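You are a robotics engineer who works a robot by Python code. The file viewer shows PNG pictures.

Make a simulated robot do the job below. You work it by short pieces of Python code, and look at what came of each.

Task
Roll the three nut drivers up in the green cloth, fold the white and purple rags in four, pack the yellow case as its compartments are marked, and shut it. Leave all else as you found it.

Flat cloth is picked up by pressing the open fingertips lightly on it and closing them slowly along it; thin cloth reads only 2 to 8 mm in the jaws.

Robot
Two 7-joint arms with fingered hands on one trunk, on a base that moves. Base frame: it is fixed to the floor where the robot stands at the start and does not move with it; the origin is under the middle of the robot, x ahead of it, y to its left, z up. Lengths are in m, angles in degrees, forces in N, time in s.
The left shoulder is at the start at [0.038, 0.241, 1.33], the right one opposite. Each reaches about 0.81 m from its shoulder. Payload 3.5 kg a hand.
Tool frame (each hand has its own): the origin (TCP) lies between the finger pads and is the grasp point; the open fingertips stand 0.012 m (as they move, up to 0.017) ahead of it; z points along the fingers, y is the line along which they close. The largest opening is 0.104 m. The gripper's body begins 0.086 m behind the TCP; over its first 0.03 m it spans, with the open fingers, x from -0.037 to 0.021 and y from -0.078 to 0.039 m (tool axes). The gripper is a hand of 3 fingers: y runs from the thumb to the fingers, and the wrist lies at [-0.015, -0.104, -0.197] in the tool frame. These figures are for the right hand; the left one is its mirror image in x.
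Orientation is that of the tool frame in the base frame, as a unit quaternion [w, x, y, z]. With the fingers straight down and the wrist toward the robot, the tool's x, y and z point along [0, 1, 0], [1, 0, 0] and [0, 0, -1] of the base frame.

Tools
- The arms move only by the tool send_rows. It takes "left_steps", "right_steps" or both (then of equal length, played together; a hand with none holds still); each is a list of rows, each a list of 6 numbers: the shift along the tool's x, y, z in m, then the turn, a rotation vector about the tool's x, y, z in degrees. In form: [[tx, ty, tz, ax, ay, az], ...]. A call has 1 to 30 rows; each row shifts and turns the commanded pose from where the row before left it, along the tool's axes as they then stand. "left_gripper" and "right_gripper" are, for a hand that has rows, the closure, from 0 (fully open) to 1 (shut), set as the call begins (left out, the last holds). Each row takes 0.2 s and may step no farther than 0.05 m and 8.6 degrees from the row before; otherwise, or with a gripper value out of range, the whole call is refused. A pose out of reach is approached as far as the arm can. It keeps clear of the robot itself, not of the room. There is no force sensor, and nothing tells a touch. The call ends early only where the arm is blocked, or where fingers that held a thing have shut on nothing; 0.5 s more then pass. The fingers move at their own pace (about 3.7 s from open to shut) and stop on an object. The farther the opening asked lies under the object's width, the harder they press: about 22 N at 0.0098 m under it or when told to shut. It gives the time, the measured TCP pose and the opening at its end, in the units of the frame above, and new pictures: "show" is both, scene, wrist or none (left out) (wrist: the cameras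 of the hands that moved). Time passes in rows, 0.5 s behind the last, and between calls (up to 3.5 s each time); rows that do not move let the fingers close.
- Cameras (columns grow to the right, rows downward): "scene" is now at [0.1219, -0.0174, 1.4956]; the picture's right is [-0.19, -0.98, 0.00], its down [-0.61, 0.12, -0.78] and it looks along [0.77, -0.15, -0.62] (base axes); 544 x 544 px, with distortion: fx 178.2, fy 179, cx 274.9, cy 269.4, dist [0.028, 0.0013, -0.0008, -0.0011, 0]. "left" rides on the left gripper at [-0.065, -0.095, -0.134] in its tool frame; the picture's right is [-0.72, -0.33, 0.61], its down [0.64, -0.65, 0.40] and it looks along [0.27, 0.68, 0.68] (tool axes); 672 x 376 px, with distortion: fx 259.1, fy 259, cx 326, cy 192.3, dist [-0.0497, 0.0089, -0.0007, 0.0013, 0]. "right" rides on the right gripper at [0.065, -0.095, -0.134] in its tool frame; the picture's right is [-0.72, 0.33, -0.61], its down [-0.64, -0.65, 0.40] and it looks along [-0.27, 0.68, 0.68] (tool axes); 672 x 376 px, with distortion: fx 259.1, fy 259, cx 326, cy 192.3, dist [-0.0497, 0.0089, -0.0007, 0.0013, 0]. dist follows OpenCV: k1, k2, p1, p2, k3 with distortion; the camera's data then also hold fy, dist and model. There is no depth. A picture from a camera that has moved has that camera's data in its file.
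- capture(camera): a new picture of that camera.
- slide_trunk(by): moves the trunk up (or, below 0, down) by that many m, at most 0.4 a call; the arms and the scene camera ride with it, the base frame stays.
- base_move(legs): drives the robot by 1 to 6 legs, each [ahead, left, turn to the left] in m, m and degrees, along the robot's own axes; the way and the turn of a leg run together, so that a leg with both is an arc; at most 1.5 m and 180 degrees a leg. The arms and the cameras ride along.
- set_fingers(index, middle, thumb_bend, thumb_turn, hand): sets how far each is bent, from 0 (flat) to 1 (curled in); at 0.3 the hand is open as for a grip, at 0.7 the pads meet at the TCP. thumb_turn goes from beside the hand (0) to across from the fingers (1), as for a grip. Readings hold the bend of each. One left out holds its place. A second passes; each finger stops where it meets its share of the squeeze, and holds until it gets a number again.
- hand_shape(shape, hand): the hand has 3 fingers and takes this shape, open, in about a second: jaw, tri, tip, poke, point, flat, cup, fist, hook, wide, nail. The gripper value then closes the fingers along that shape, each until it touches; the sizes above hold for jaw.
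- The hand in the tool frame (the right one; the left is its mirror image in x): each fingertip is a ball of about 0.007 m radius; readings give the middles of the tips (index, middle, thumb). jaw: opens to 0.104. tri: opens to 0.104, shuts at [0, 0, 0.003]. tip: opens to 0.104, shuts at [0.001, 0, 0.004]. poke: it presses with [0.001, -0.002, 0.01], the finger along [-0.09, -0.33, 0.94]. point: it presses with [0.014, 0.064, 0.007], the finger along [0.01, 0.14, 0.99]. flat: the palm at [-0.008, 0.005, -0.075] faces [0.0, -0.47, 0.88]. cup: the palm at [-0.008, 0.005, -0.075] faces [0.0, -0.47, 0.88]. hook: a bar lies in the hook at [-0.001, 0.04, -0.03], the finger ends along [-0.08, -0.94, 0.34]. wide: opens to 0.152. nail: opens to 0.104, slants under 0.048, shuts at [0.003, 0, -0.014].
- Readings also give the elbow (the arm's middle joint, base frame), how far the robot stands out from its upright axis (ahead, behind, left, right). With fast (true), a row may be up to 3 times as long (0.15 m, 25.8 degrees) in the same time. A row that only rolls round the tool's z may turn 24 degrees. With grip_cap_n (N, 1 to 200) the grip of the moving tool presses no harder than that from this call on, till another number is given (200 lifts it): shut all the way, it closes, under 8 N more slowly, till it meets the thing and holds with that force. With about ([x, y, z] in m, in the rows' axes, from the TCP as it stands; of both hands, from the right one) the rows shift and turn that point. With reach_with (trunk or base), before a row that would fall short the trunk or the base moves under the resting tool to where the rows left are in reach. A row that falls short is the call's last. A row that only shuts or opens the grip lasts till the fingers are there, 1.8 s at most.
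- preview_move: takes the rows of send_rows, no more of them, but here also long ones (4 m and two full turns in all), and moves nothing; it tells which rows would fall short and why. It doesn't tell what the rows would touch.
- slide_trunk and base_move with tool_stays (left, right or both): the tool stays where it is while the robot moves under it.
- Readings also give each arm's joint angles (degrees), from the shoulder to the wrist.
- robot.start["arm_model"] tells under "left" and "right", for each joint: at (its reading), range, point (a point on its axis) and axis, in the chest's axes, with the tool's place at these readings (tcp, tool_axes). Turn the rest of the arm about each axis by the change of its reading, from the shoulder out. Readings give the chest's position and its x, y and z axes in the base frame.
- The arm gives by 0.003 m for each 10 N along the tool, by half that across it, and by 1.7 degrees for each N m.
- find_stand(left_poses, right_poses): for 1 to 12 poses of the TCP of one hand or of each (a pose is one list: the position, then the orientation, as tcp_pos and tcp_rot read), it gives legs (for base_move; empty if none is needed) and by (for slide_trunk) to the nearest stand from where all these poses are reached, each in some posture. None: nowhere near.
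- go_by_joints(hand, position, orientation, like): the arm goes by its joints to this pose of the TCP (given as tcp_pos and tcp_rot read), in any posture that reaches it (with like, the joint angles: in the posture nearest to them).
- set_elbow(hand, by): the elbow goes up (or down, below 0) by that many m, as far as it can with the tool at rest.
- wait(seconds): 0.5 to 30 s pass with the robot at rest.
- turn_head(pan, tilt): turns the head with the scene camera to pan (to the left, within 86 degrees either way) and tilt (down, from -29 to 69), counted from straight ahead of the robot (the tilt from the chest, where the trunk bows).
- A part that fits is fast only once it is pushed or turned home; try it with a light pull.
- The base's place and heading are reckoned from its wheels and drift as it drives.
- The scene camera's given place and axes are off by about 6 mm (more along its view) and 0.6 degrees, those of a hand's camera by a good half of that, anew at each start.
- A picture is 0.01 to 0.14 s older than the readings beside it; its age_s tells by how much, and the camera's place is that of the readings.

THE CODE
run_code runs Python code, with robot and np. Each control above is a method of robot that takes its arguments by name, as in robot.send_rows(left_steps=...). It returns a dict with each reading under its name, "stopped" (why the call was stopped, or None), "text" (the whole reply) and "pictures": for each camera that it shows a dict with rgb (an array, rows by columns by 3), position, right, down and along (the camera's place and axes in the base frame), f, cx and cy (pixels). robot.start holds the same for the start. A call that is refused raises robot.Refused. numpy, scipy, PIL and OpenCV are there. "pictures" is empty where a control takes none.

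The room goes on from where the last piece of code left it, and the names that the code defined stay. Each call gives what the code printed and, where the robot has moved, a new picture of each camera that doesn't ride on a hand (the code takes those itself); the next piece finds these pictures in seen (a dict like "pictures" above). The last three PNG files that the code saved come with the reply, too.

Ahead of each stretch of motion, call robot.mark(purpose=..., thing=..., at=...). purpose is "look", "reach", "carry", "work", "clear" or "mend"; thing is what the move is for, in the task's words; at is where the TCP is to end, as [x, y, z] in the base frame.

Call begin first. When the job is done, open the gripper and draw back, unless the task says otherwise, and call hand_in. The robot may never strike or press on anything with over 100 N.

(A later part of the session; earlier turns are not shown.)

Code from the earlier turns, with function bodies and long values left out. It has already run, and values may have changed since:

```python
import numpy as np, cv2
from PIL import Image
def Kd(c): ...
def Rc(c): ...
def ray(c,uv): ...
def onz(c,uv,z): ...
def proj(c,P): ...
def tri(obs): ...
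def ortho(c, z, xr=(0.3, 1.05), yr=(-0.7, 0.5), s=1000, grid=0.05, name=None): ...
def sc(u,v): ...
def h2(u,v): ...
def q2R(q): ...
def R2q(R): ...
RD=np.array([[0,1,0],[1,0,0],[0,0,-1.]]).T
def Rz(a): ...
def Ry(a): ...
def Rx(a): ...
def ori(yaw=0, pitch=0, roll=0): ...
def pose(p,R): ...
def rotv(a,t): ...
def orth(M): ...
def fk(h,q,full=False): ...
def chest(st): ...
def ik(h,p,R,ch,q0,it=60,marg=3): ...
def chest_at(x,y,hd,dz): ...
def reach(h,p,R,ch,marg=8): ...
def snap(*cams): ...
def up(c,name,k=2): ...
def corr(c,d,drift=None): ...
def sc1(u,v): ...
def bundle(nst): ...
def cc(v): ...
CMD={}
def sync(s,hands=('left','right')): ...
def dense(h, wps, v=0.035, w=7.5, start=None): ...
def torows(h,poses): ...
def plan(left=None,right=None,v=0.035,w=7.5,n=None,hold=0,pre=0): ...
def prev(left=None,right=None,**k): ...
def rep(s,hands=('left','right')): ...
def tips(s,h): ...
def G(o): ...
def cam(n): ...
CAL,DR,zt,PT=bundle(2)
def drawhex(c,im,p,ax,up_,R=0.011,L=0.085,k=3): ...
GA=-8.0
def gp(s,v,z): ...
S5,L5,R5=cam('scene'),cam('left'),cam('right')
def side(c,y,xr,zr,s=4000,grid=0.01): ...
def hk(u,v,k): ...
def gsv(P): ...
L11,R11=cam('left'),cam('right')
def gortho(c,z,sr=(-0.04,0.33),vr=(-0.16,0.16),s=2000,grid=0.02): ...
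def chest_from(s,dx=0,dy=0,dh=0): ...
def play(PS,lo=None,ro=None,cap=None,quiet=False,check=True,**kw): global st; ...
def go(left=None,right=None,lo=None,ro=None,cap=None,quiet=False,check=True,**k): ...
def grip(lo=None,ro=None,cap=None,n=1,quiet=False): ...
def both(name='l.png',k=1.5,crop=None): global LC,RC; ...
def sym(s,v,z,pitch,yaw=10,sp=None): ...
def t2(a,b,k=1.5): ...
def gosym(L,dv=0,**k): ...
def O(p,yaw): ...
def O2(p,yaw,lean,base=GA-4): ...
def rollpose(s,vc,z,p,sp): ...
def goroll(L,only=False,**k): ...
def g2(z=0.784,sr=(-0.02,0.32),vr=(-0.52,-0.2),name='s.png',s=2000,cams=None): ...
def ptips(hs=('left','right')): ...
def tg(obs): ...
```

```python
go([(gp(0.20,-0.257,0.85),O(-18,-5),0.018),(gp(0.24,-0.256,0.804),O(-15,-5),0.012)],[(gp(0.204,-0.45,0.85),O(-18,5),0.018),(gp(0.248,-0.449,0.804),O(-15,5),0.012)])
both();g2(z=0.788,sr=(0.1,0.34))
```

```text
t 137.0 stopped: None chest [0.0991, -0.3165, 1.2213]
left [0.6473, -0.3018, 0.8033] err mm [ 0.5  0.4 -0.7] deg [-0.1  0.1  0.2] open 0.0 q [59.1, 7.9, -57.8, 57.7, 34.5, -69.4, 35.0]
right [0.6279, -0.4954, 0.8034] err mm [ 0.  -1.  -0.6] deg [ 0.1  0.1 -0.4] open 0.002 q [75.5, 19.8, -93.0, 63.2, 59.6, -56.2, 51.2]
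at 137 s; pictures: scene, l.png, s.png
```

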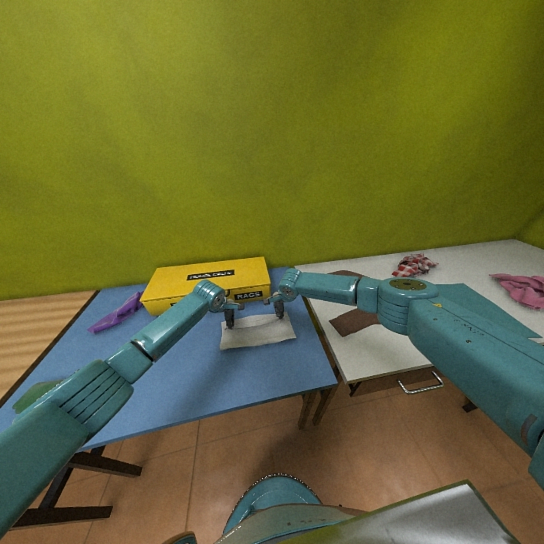

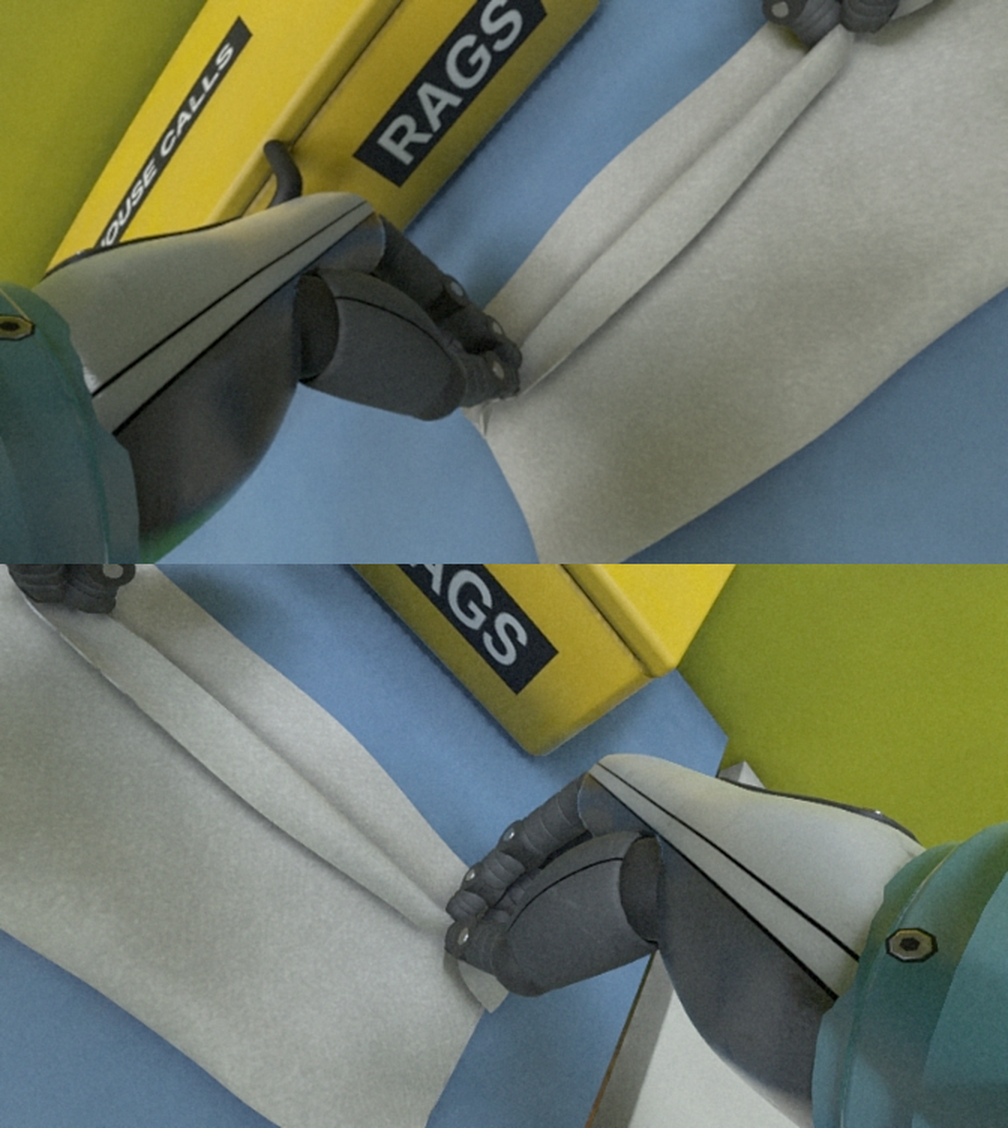

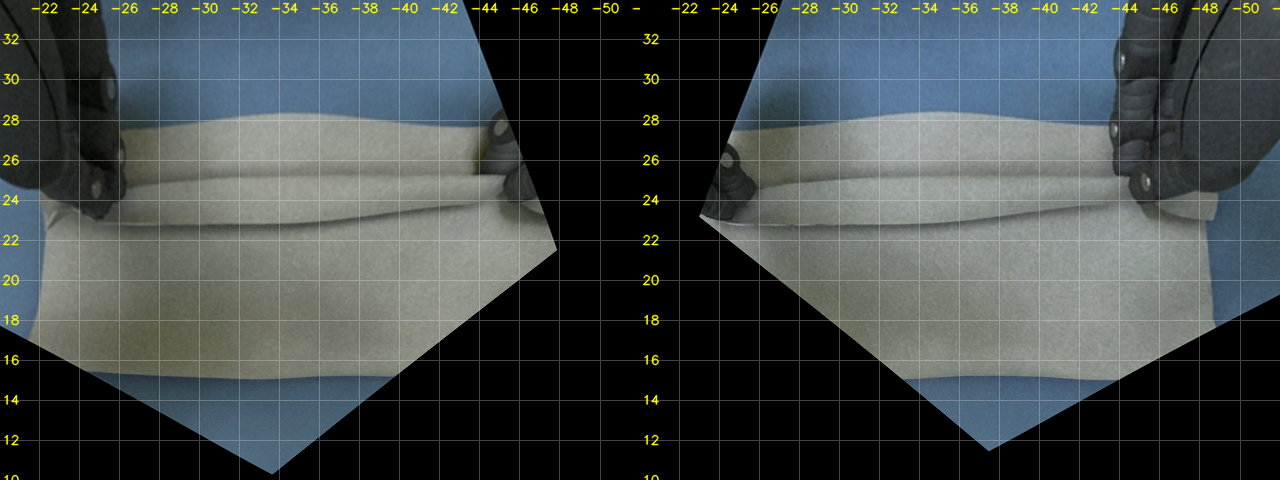

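```python
go([(gp(0.246,-0.256,0.803),O(-12,-5),0.002),(gp(0.283,-0.256,0.802),O(8,-5),0.007),(gp(0.284,-0.256,0.815),O(10,-5),0.01),(gp(0.24,-0.25,0.85),O(8,-5),0.02)],
   [(gp(0.254,-0.449,0.803),O(-12,5),0.002),(gp(0.290,-0.449,0.802),O(8,5),0.007),(gp(0.291,-0.449,0.815),O(10,5),0.01),(gp(0.245,-0.455,0.85),O(8,5),0.02)],lo=0.018,ro=0.018)
both();g2(z=0.786,sr=(0.1,0.34))
```

```text
t 140.7 stopped: None chest [0.0989, -0.3165, 1.222]
left [0.6477, -0.296, 0.8494] err mm [ 0.   0.3 -0.6] deg [ 0.3 -0.2  0.1] open 0.0198 q [51.7, 20.0, -61.7, 87.6, 12.4, -66.5, 53.3]
right [0.6237, -0.5009, 0.8497] err mm [-0.4 -0.9 -0.3] deg [ 0.2 -0.2 -0.2] open 0.0172 q [74.6, 31.9, -95.6, 92.3, 23.1, -59.1, 81.0]
at 141 s; pictures: scene, l.png, s.png
```

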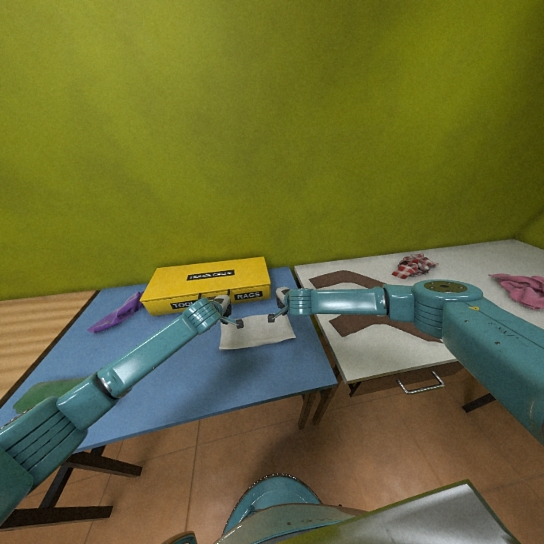

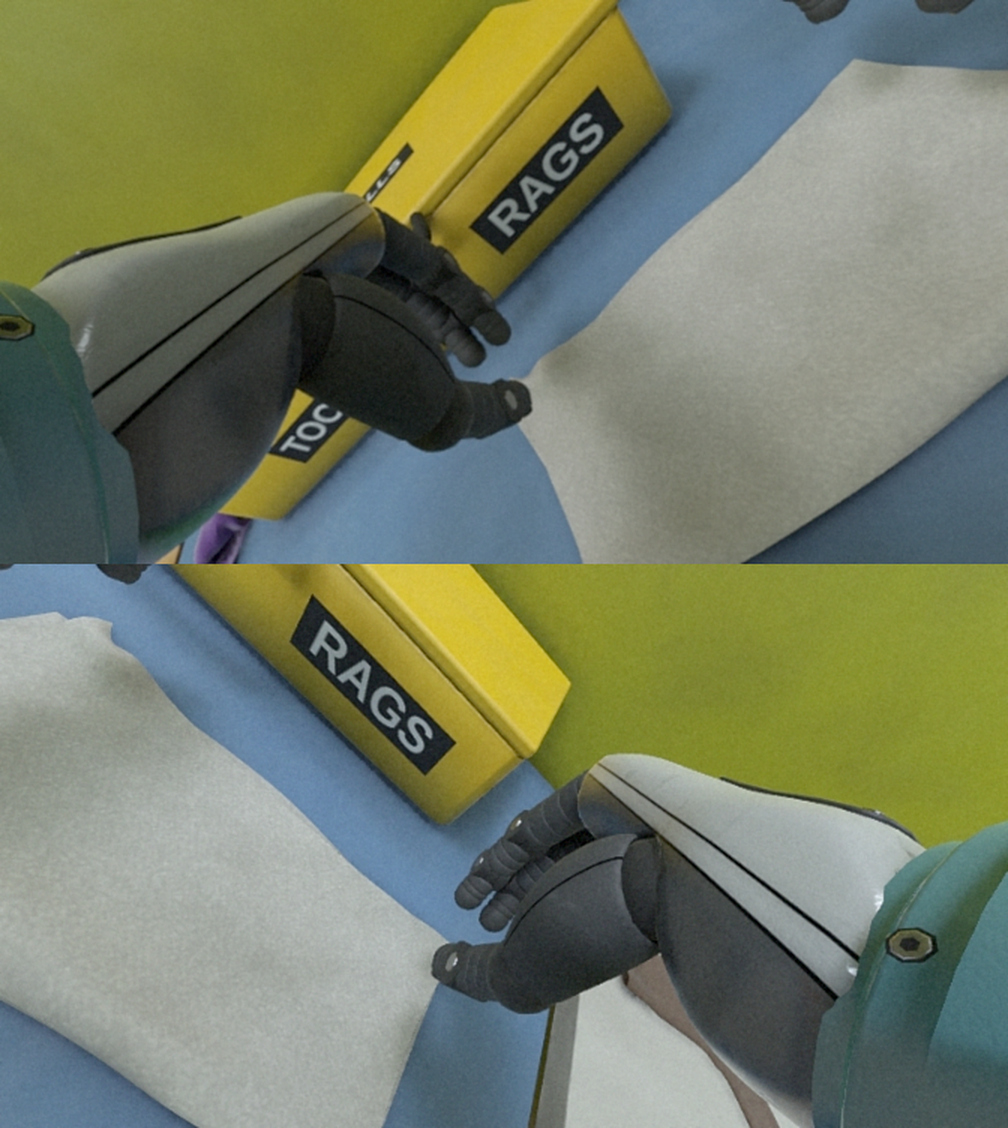

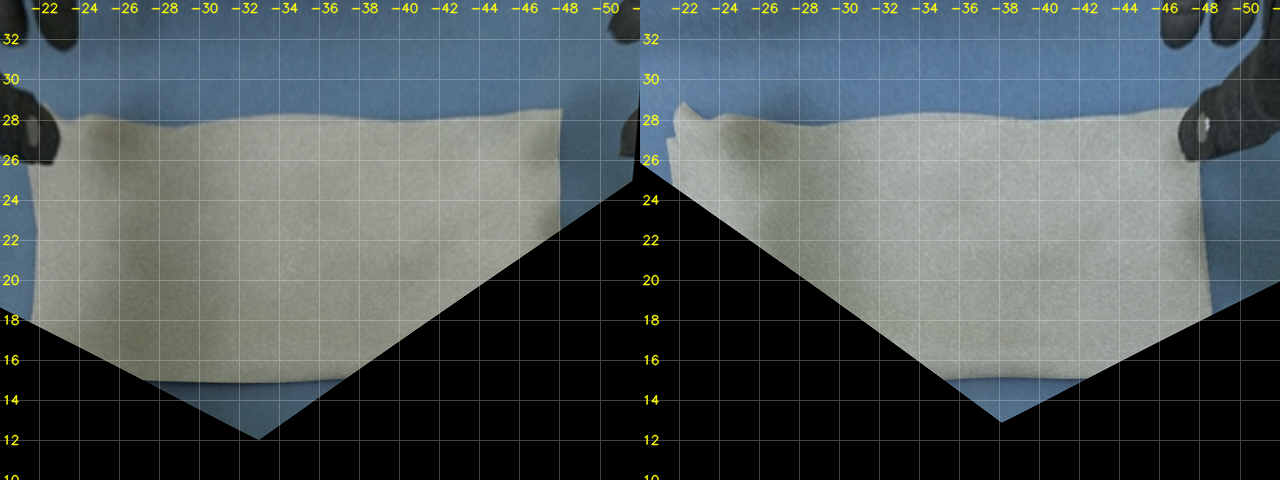

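```python
robot.mark(purpose='reach',thing='white rag, left end',at=list(gp(0.178,-0.24,0.79)))
st=robot.base_move(legs=[[0.10,0.0,0]],tool_stays='both');sync(st);rep(st);print(st['robot x, y, heading'],st['left_elbow'],st['right_elbow'],st['stands out'])
def OS(yaw,p): return Rz(GA+yaw)@Ry(-p)@RD
Lw=[(gp(0.19,-0.225,0.845),OS(-60,4)),(gp(0.178,-0.24,0.822),OS(-90,1.2))]
Rw=[(gp(0.252,-0.36,0.845),OS(60,4)),(gp(0.256,-0.24,0.822),OS(90,-1.2))]
prev(Lw+[(gp(0.178,-0.24,0.79),None),(gp(0.178,-0.35,0.87),OS(-90,-10)),(gp(0.178,-0.49,0.80),OS(-90,-5))],Rw+[(gp(0.256,-0.24,0.79),None),(gp(0.256,-0.35,0.87),OS(90,10)),(gp(0.256,-0.49,0.80),OS(90,5))],v=0.045)
```

```text
t 143.4 stopped: None chest [0.196, -0.3273, 1.2222]
left [0.6459, -0.2977, 0.8491] err mm [0. 0. 0.] deg [0. 0. 0.] open 0.0198 q [42.2, 27.0, -64.3, 110.9, 4.5, -78.7, 61.0]
right [0.6211, -0.5022, 0.8496] err mm [0. 0. 0.] deg [0. 0. 0.] open 0.0172 q [69.6, 39.4, -97.4, 115.4, 13.5, -73.3, 90.1]
[0.1587, -0.322, -6.0] [0.426, 0.005, 0.999] [0.393, -0.761, 1.103] [0.54, 0.24, 0.42, 0.47]
23 rows: every row is in reach
left fingertips at the last pose, as now bent (base frame): [[0.544, -0.54, 0.795], [0.561, -0.542, 0.795], [0.555, -0.508, 0.799]]
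right fingertips at the last pose, as now bent (base frame): [[0.626, -0.519, 0.798], [0.643, -0.522, 0.798], [0.628, -0.553, 0.796]]
at 143 s; pictures: scene
```

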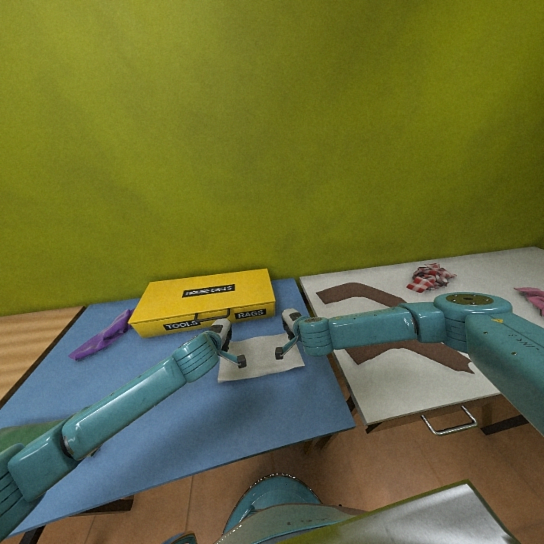

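```python
SPH=np.array([[0,0,0,.02],[0,.035,-.037,.025],[0,-.035,-.05,.02],[-.008,.012,-.09,.031],[-.01,-.035,-.12,.035],[-.015,-.07,-.153,.042],[-.015,-.104,-.197,.055],[.065,-.095,-.134,.022],[.03,-.085,-.145,.015]])
def sph(h,P):
    S=SPH[:,:3]*([-1,1,1] if h=='left' else 1);return P[0]+S@P[1].T
def gap(PS):
    N=len(list(PS.values())[0]);o=[]
    for i in range(N):
        a=sph('left',PS['left'][i] if 'left' in PS else CMD['left']);b=sph('right',PS['right'][i] if 'right' in PS else CMD['right'])
        o.append((np.linalg.norm(a[:,None]-b[None],axis=2)-SPH[:,3][:,None]-SPH[:,3][None]).min())
    return np.round(o,3)
PS,_=plan(Lw,Rw);g_=gap(PS);print(g_)
if g_.min()>0.01:
    play(PS,lo=0.03,ro=0.03)
    both();g2(z=0.785,sr=(0.1,0.34),vr=(-0.42,-0.14))
```

```text
[0.081 0.11  0.126 0.112 0.096 0.079 0.062 0.047 0.031 0.023 0.016 0.019]
t 146.4 stopped: None chest [0.1962, -0.3276, 1.222]
left [0.5881, -0.2782, 0.8228] err mm [ 0.4 -0.5  0.8] deg [-0.3  0.2 -0.1] open 0.0306 q [62.6, 39.2, -81.2, 94.5, 91.5, -50.2, -49.2]
right [0.6646, -0.2885, 0.8222] err mm [-0.3  0.1  0.2] deg [0.1 0.3 0.3] open 0.0276 q [79.9, -0.6, -104.9, 52.2, 114.1, -41.0, -49.9]
at 146 s; pictures: scene, l.png, s.png
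```

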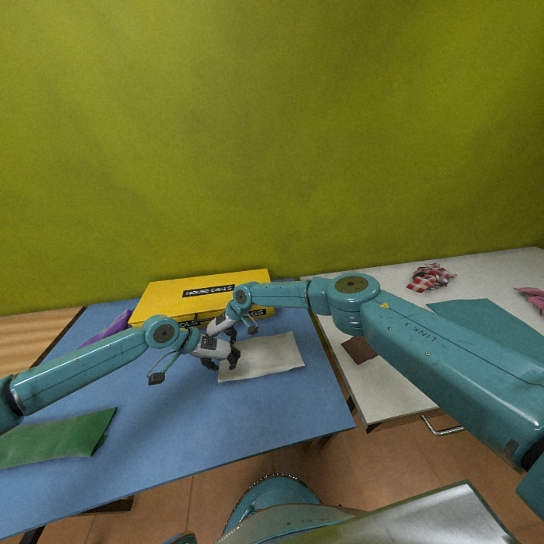

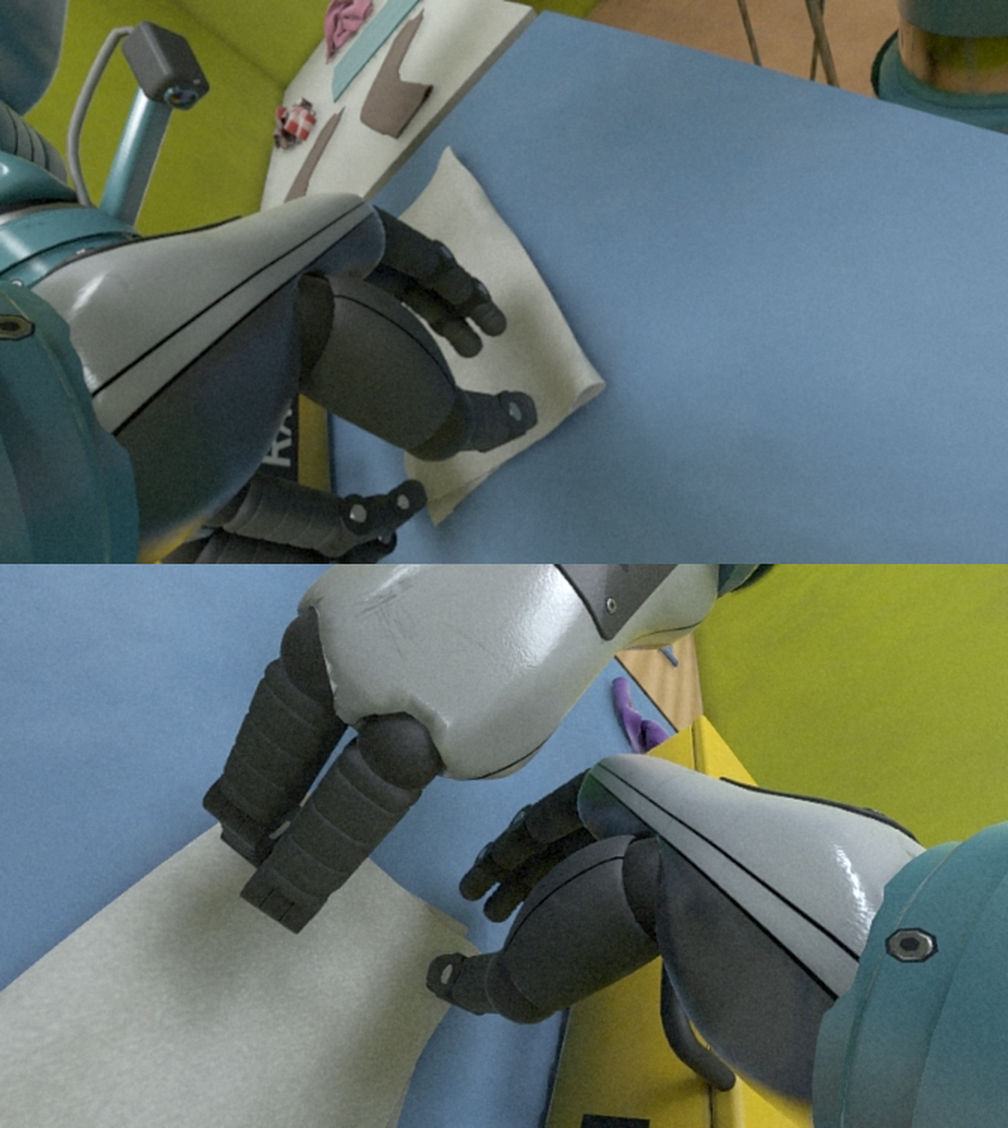

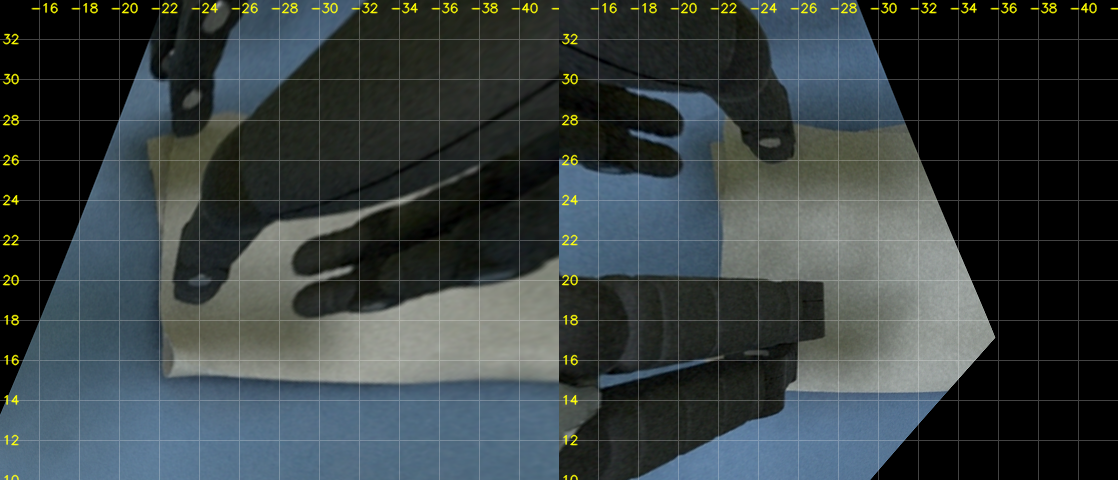

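```python
go([(gp(0.175,-0.2435,0.803),OS(-90,1.0),0.012),(gp(0.175,-0.2435,0.7895),None,0.004)],[(gp(0.251,-0.2385,0.803),OS(90,-1.0),0.012),(gp(0.251,-0.2385,0.7895),None,0.004)],lo=0.031,ro=0.031)
ptips()
robot.mark(purpose='work',thing='white rag, second fold',at=list(gp(0.175,-0.445,0.806)))
go([(gp(0.175,-0.2505,0.7895),None)],[(gp(0.251,-0.2455,0.7895),None)],n=3,lo=0.014,ro=0.014,cap=15)
ptips();both()
```

```text
t 148.2 stopped: None chest [0.1955, -0.3273, 1.2221]
left [0.5843, -0.2813, 0.792] err mm [ 0.1 -0.5  2.5] deg [-0.2 -0.1 -0.1] open 0.0315 q [59.6, 37.1, -82.0, 90.8, 89.9, -48.0, -51.4]
right [0.6602, -0.2854, 0.7927] err mm [0.  1.  3.2] deg [-0.  -0.1  0.2] open 0.0309 q [74.1, -2.2, -100.4, 47.5, 109.0, -41.4, -52.5]
[[0.1688, -0.2662, 0.7879], [0.1866, -0.2655, 0.7886], [0.1749, -0.2201, 0.7889], [0.2443, -0.2154, 0.7873], [0.2617, -0.2151, 0.7881], [0.2511, -0.2614, 0.7899]]
t 149.4 stopped: None chest [0.1961, -0.3272, 1.2219]
left [0.5838, -0.2873, 0.7913] err mm [0.6 0.4 1.8] deg [-0.1  0.1 -0.1] open 0.0157 q [59.7, 36.2, -82.2, 90.6, 89.2, -47.8, -50.4]
right [0.6589, -0.2921, 0.7913] err mm [-0.3  1.2  1.8] deg [-0.  -0.1  0.2] open 0.0147 q [74.1, -0.5, -100.5, 49.5, 108.5, -41.0, -52.0]
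[[0.1697, -0.2566, 0.789], [0.1865, -0.2607, 0.7885], [0.1741, -0.2387, 0.7896], [0.2445, -0.2363, 0.7887], [0.2615, -0.2337, 0.7879], [0.2502, -0.2524, 0.7907]]
at 149 s; pictures: scene, l.png
```

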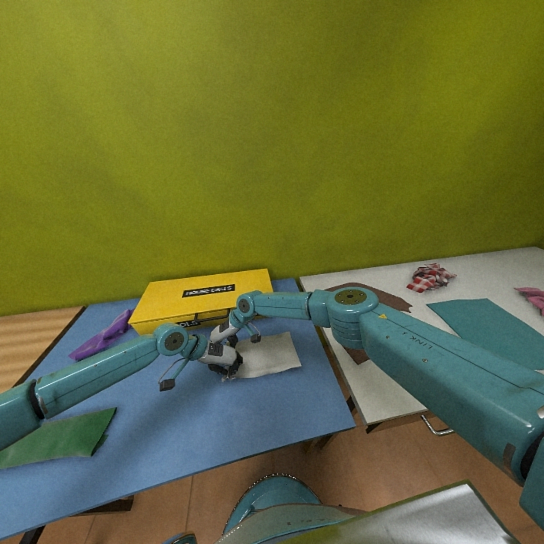

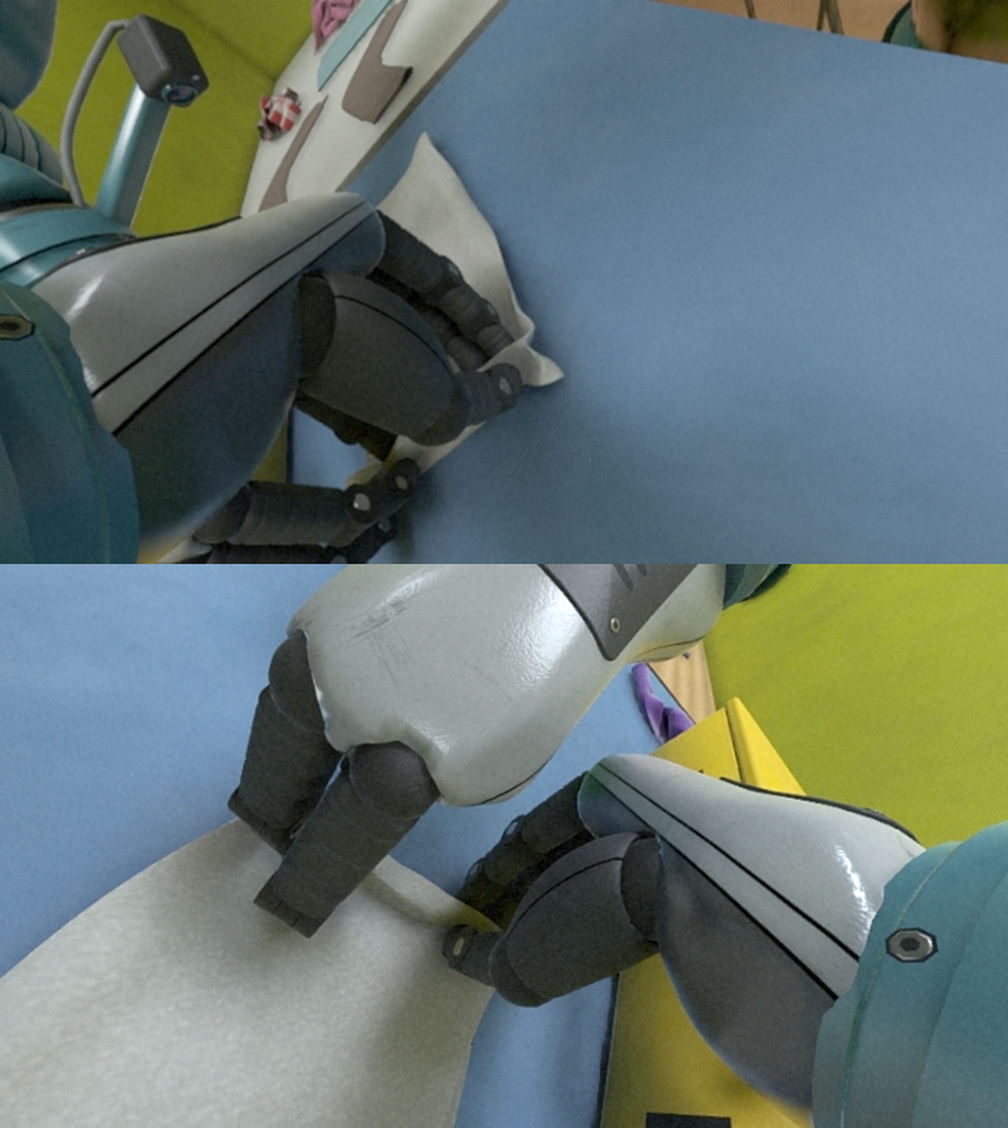

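```python
go([(gp(0.175,-0.254,0.790),None)],[(gp(0.251,-0.249,0.790),None)],n=2,hold=2,lo=0,ro=0,cap=15,quiet=True)
go([(gp(0.175,-0.258,0.808),None,0.008),(gp(0.175,-0.29,0.848),OS(-90,-4),0.015),(gp(0.175,-0.335,0.87),OS(-90,-8),0.018)],[(gp(0.251,-0.255,0.808),None,0.008),(gp(0.251,-0.29,0.848),OS(90,4),0.015),(gp(0.251,-0.335,0.87),OS(90,8),0.018)])
both()
SC=cam('scene');Image.fromarray(SC['rgb'][290:410,190:330]).resize((980,840),Image.LANCZOS).save('s.png')
```

```text
t 153.1 stopped: None chest [0.1963, -0.3267, 1.2223]
left [0.5718, -0.3708, 0.8705] err mm [0.3 0.6 0.5] deg [ 0.1  0.1 -0.2] open 0.0 q [72.7, 22.1, -85.4, 94.6, 78.7, -60.2, -23.1]
right [0.6465, -0.3814, 0.8704] err mm [-0.2  0.6  0.4] deg [-0.3  0.   0.1] open 0.0075 q [77.8, 25.1, -93.1, 78.2, 110.2, -41.6, -52.0]
at 153 s; pictures: scene, l.png, s.png
```

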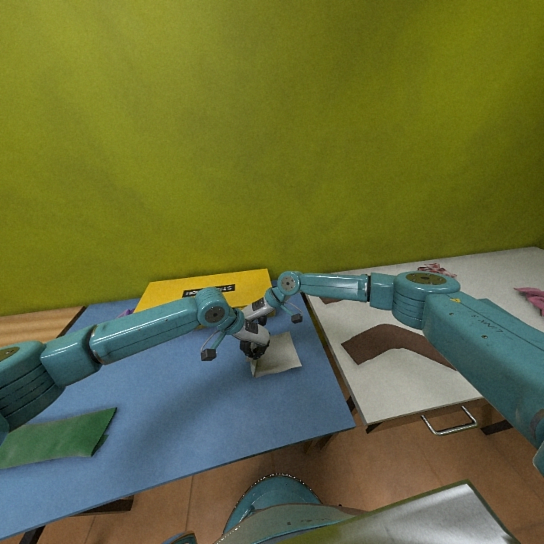

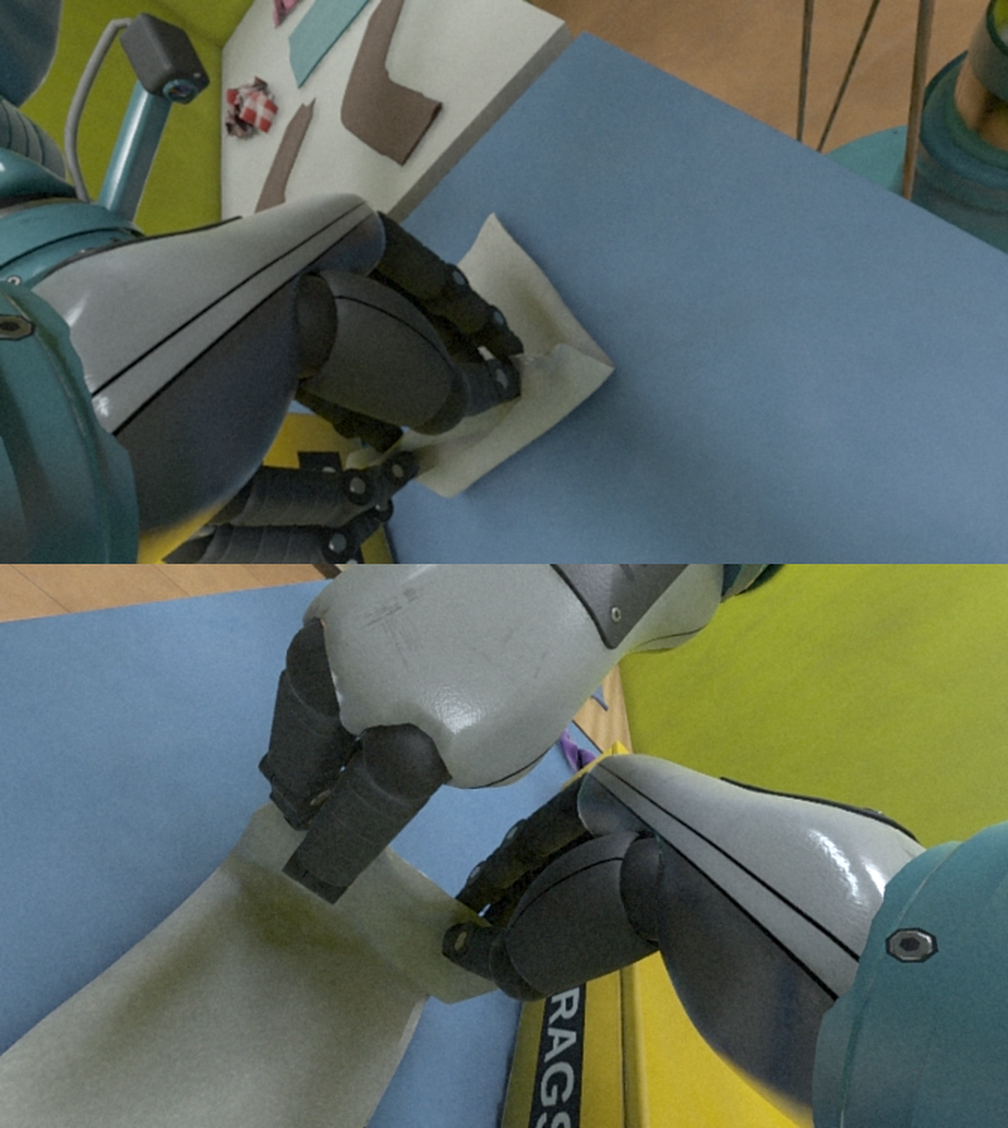

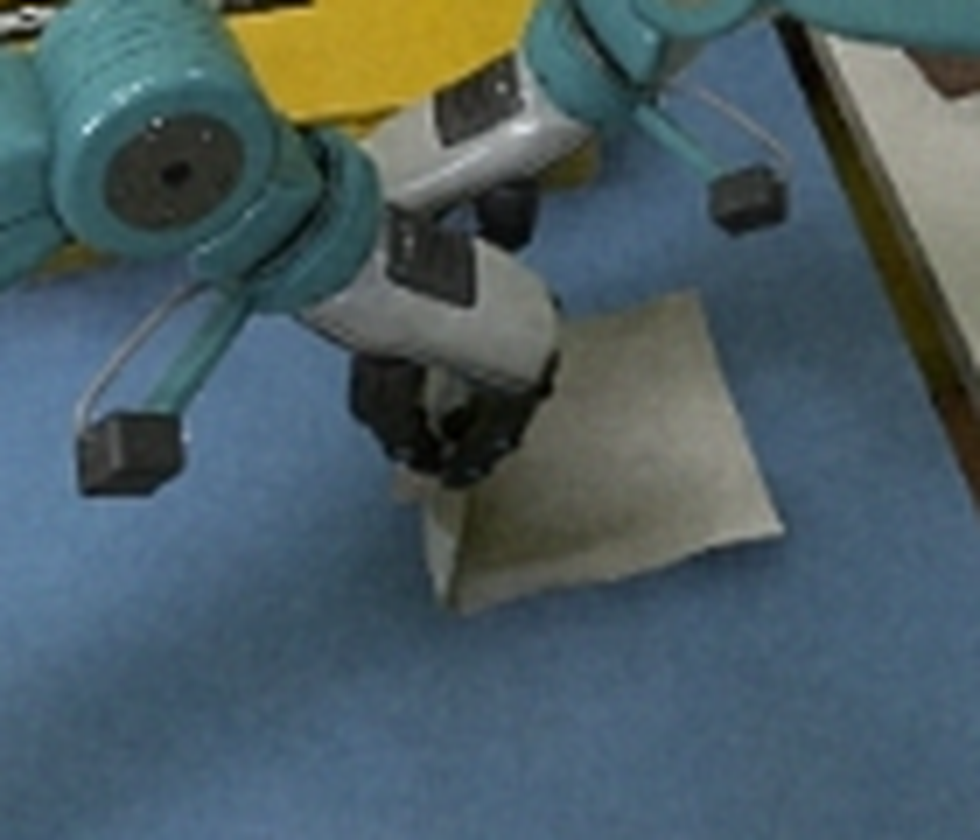

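```python
print('near right',gsv(onz(LC,hk(493,214,1.5),0.787)))
def scp(u,v,x0,y0,k): return ((u+.5)/k-.5+x0,(v+.5)/k-.5+y0)
print(gsv(onz(SC,scp(786,531,190,290,7),0.787)),gsv(onz(SC,scp(697,290,190,290,7),0.785)),gsv(onz(SC,scp(450,612,190,290,7),0.787)))
vr_=gsv(onz(LC,hk(493,214,1.5),0.787))[1]
ve=vr_+0.038
go([(gp(0.174,-0.40,0.848),OS(-90,-12),0.018),(gp(0.174,ve,0.807),OS(-90,-14),0.012)],[(gp(0.251,-0.40,0.848),OS(90,10),0.018),(gp(0.251,ve,0.807),OS(90,12),0.012)])
both();SC=cam('scene');g2(z=0.788,sr=(0.1,0.34),vr=(-0.54,-0.28),cams=(LC,SC))
```

```text
near right [ 0.1544 -0.4885]
[ 0.1553 -0.4831] [ 0.2844 -0.4716] [ 0.1478 -0.3275]
t 155.5 stopped: None chest [0.1964, -0.3274, 1.2216]
left [0.5548, -0.4857, 0.8079] err mm [ 0.4 -0.1  0.9] deg [ 0.  -0.1  0.1] open 0.0001 q [69.8, -4.9, -91.5, 65.7, 73.4, -58.6, -21.7]
right [0.6307, -0.4968, 0.8072] err mm [ 0.  -0.4  0.2] deg [-0.3 -0.2  0.1] open 0.0075 q [64.5, 37.4, -83.9, 72.6, 121.1, -47.3, -79.8]
at 156 s; pictures: scene, l.png, s.png
```

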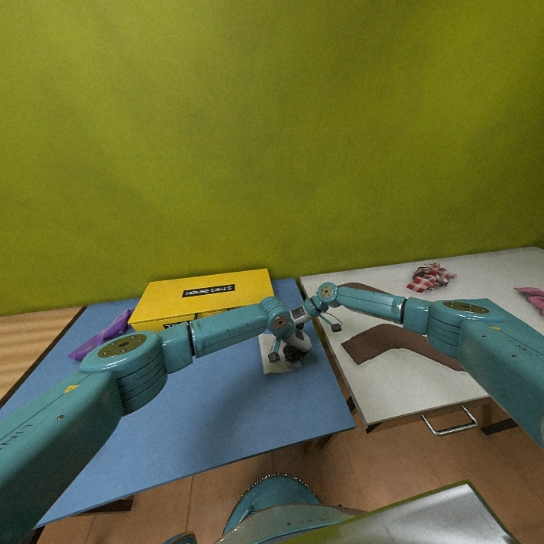

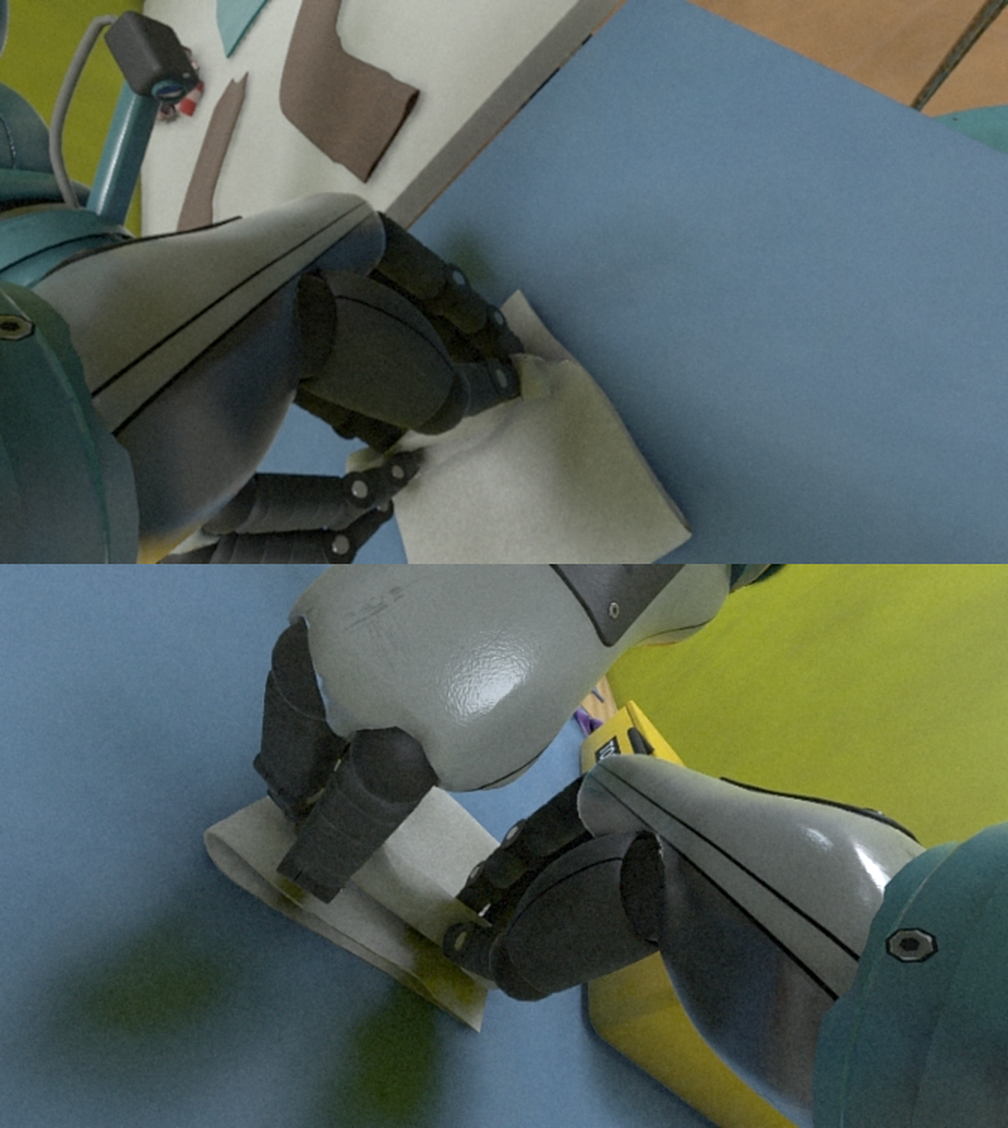

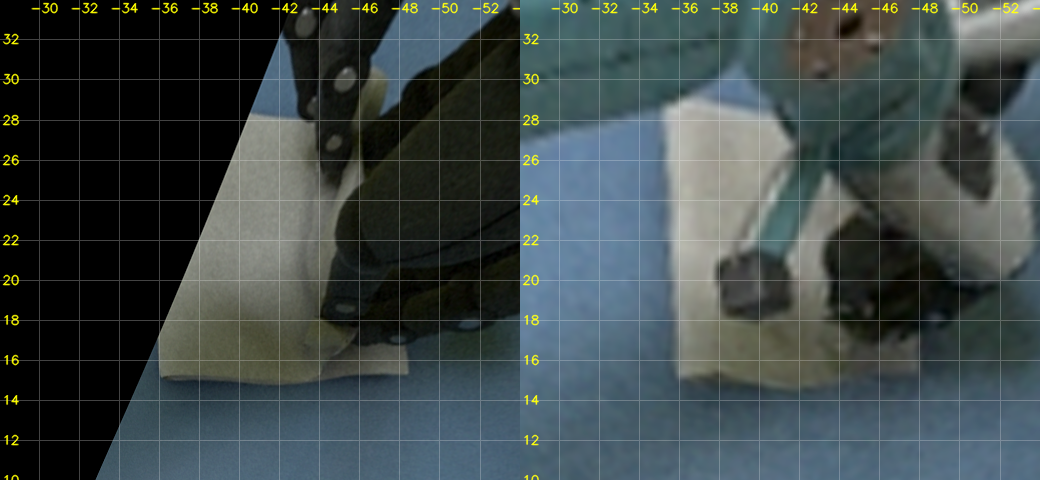

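```python
go([(gp(0.174,ve-0.002,0.806),OS(-90,-12),0.0007),(gp(0.174,ve-0.046,0.805),OS(-90,2),0.007),(gp(0.174,ve-0.048,0.82),None,0.01),(gp(0.15,ve+0.02,0.865),OS(-80,2),0.025)],
   [(gp(0.251,ve-0.002,0.806),OS(90,10),0.0007),(gp(0.251,ve-0.046,0.805),OS(90,-2),0.007),(gp(0.251,ve-0.048,0.82),None,0.01),(gp(0.235,ve-0.085,0.865),OS(60,0),0.025)],lo=0.018,ro=0.018)
both();SC=cam('scene');g2(z=0.788,sr=(0.1,0.34),vr=(-0.54,-0.28),cams=(LC,RC))
```

```text
t 159.4 stopped: None chest [0.1961, -0.3273, 1.2228]
left [0.5336, -0.4623, 0.8651] err mm [0.2 0.2 0.1] deg [-0.1  0.1 -0.1] open 0.0196 q [66.9, 13.9, -85.8, 95.8, 62.0, -50.6, -1.3]
right [0.6032, -0.5785, 0.8657] err mm [ 0.2 -0.2  0.7] deg [-0.  -0.1  0.1] open 0.0175 q [82.8, 57.4, -102.3, 103.2, 86.4, -32.4, -15.6]
at 159 s; pictures: scene, l.png, s.png
```

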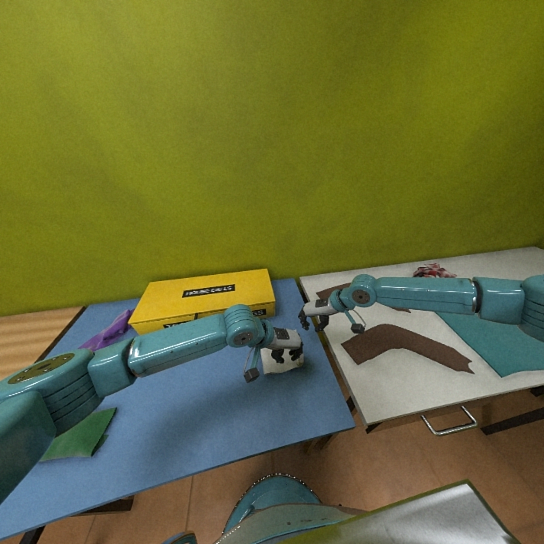

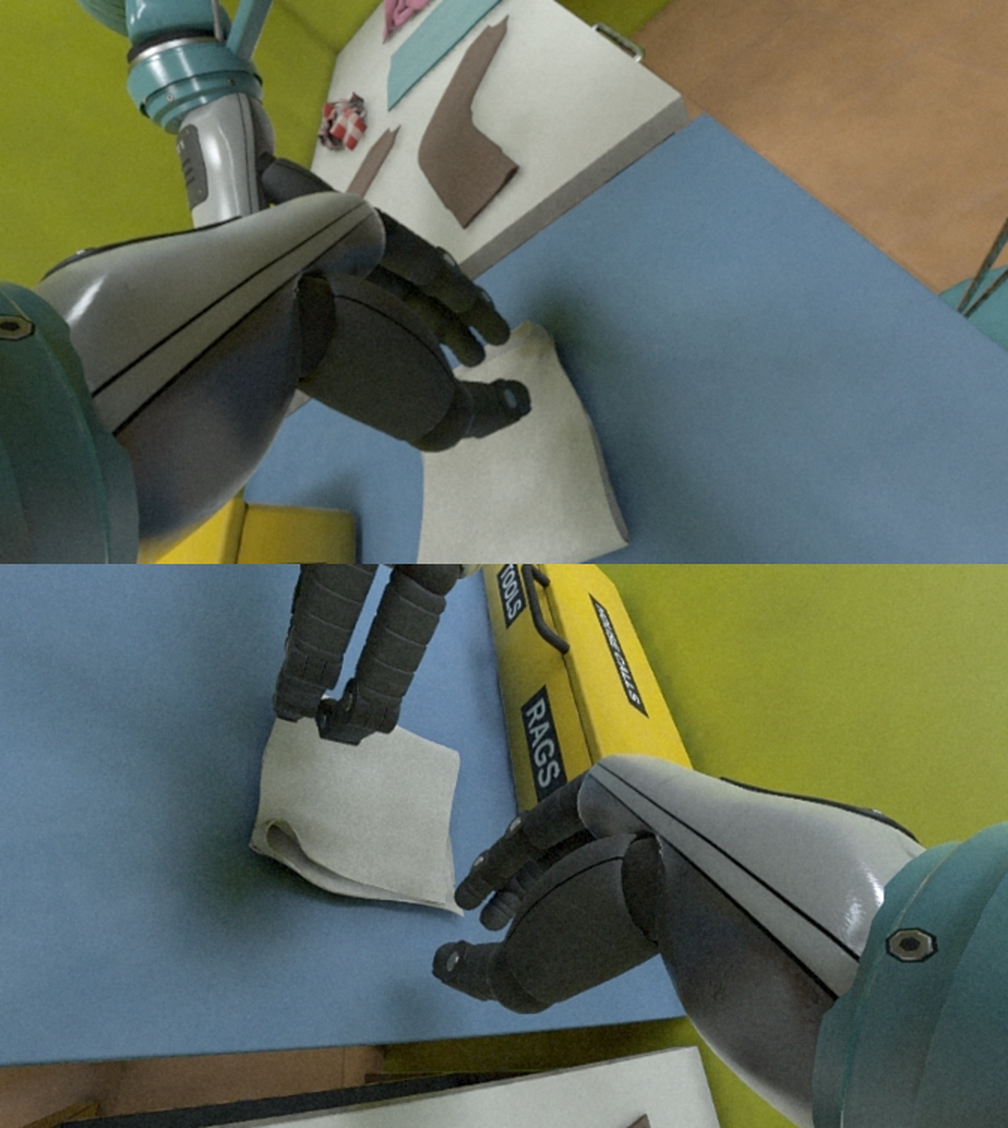

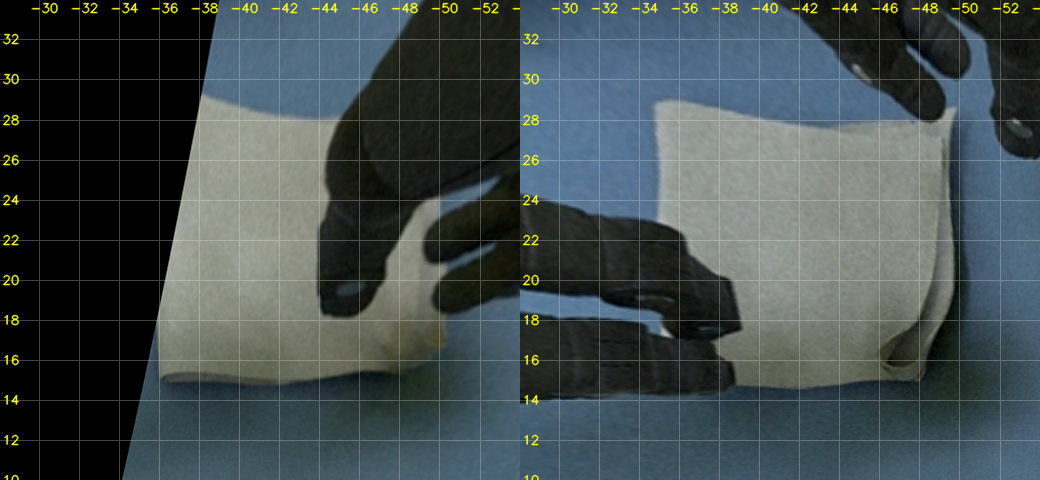

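```python
robot.mark(purpose='reach',thing='purple rag',at=[0.79,0.19,0.80])
st=robot.base_move(legs=[[-0.005,0.225,0]]);sync(st);rep(st);print(st['robot x, y, heading'],st['left_elbow'],st['right_elbow'],st['stands out'])
SC=cam('scene')
Image.fromarray(gortho(SC,0.79,sr=(0.26,0.56),vr=(0.03,0.33),s=2500)).save('s.png')
a=cv2.resize(L11['rgb'][35:170,245:335],None,fx=6,fy=6,interpolation=cv2.INTER_CUBIC);b=cv2.resize(L5['rgb'][241:376,150:240],None,fx=6,fy=6,interpolation=cv2.INTER_CUBIC)
Image.fromarray(np.clip((np.hstack([a,b])/255.)**0.75*290,0,255).astype(np.uint8)).save('l.png')
```

```text
t 161.4 stopped: None chest [0.2134, -0.1077, 1.2228]
left [0.5502, -0.2438, 0.8652] err mm [0. 0. 0.] deg [0. 0. 0.] open 0.0196 q [66.9, 13.9, -85.8, 95.8, 62.1, -50.7, -1.3]
right [0.6195, -0.3601, 0.8656] err mm [0. 0. 0.] deg [0. 0. 0.] open 0.0175 q [82.7, 57.3, -102.3, 103.1, 86.5, -32.5, -15.8]
[0.1745, -0.1053, -6.3] [0.524, 0.145, 1.074] [0.359, -0.606, 1.17] [0.52, 0.24, 0.34, 0.55]
at 161 s; pictures: scene, s.png, l.png
```

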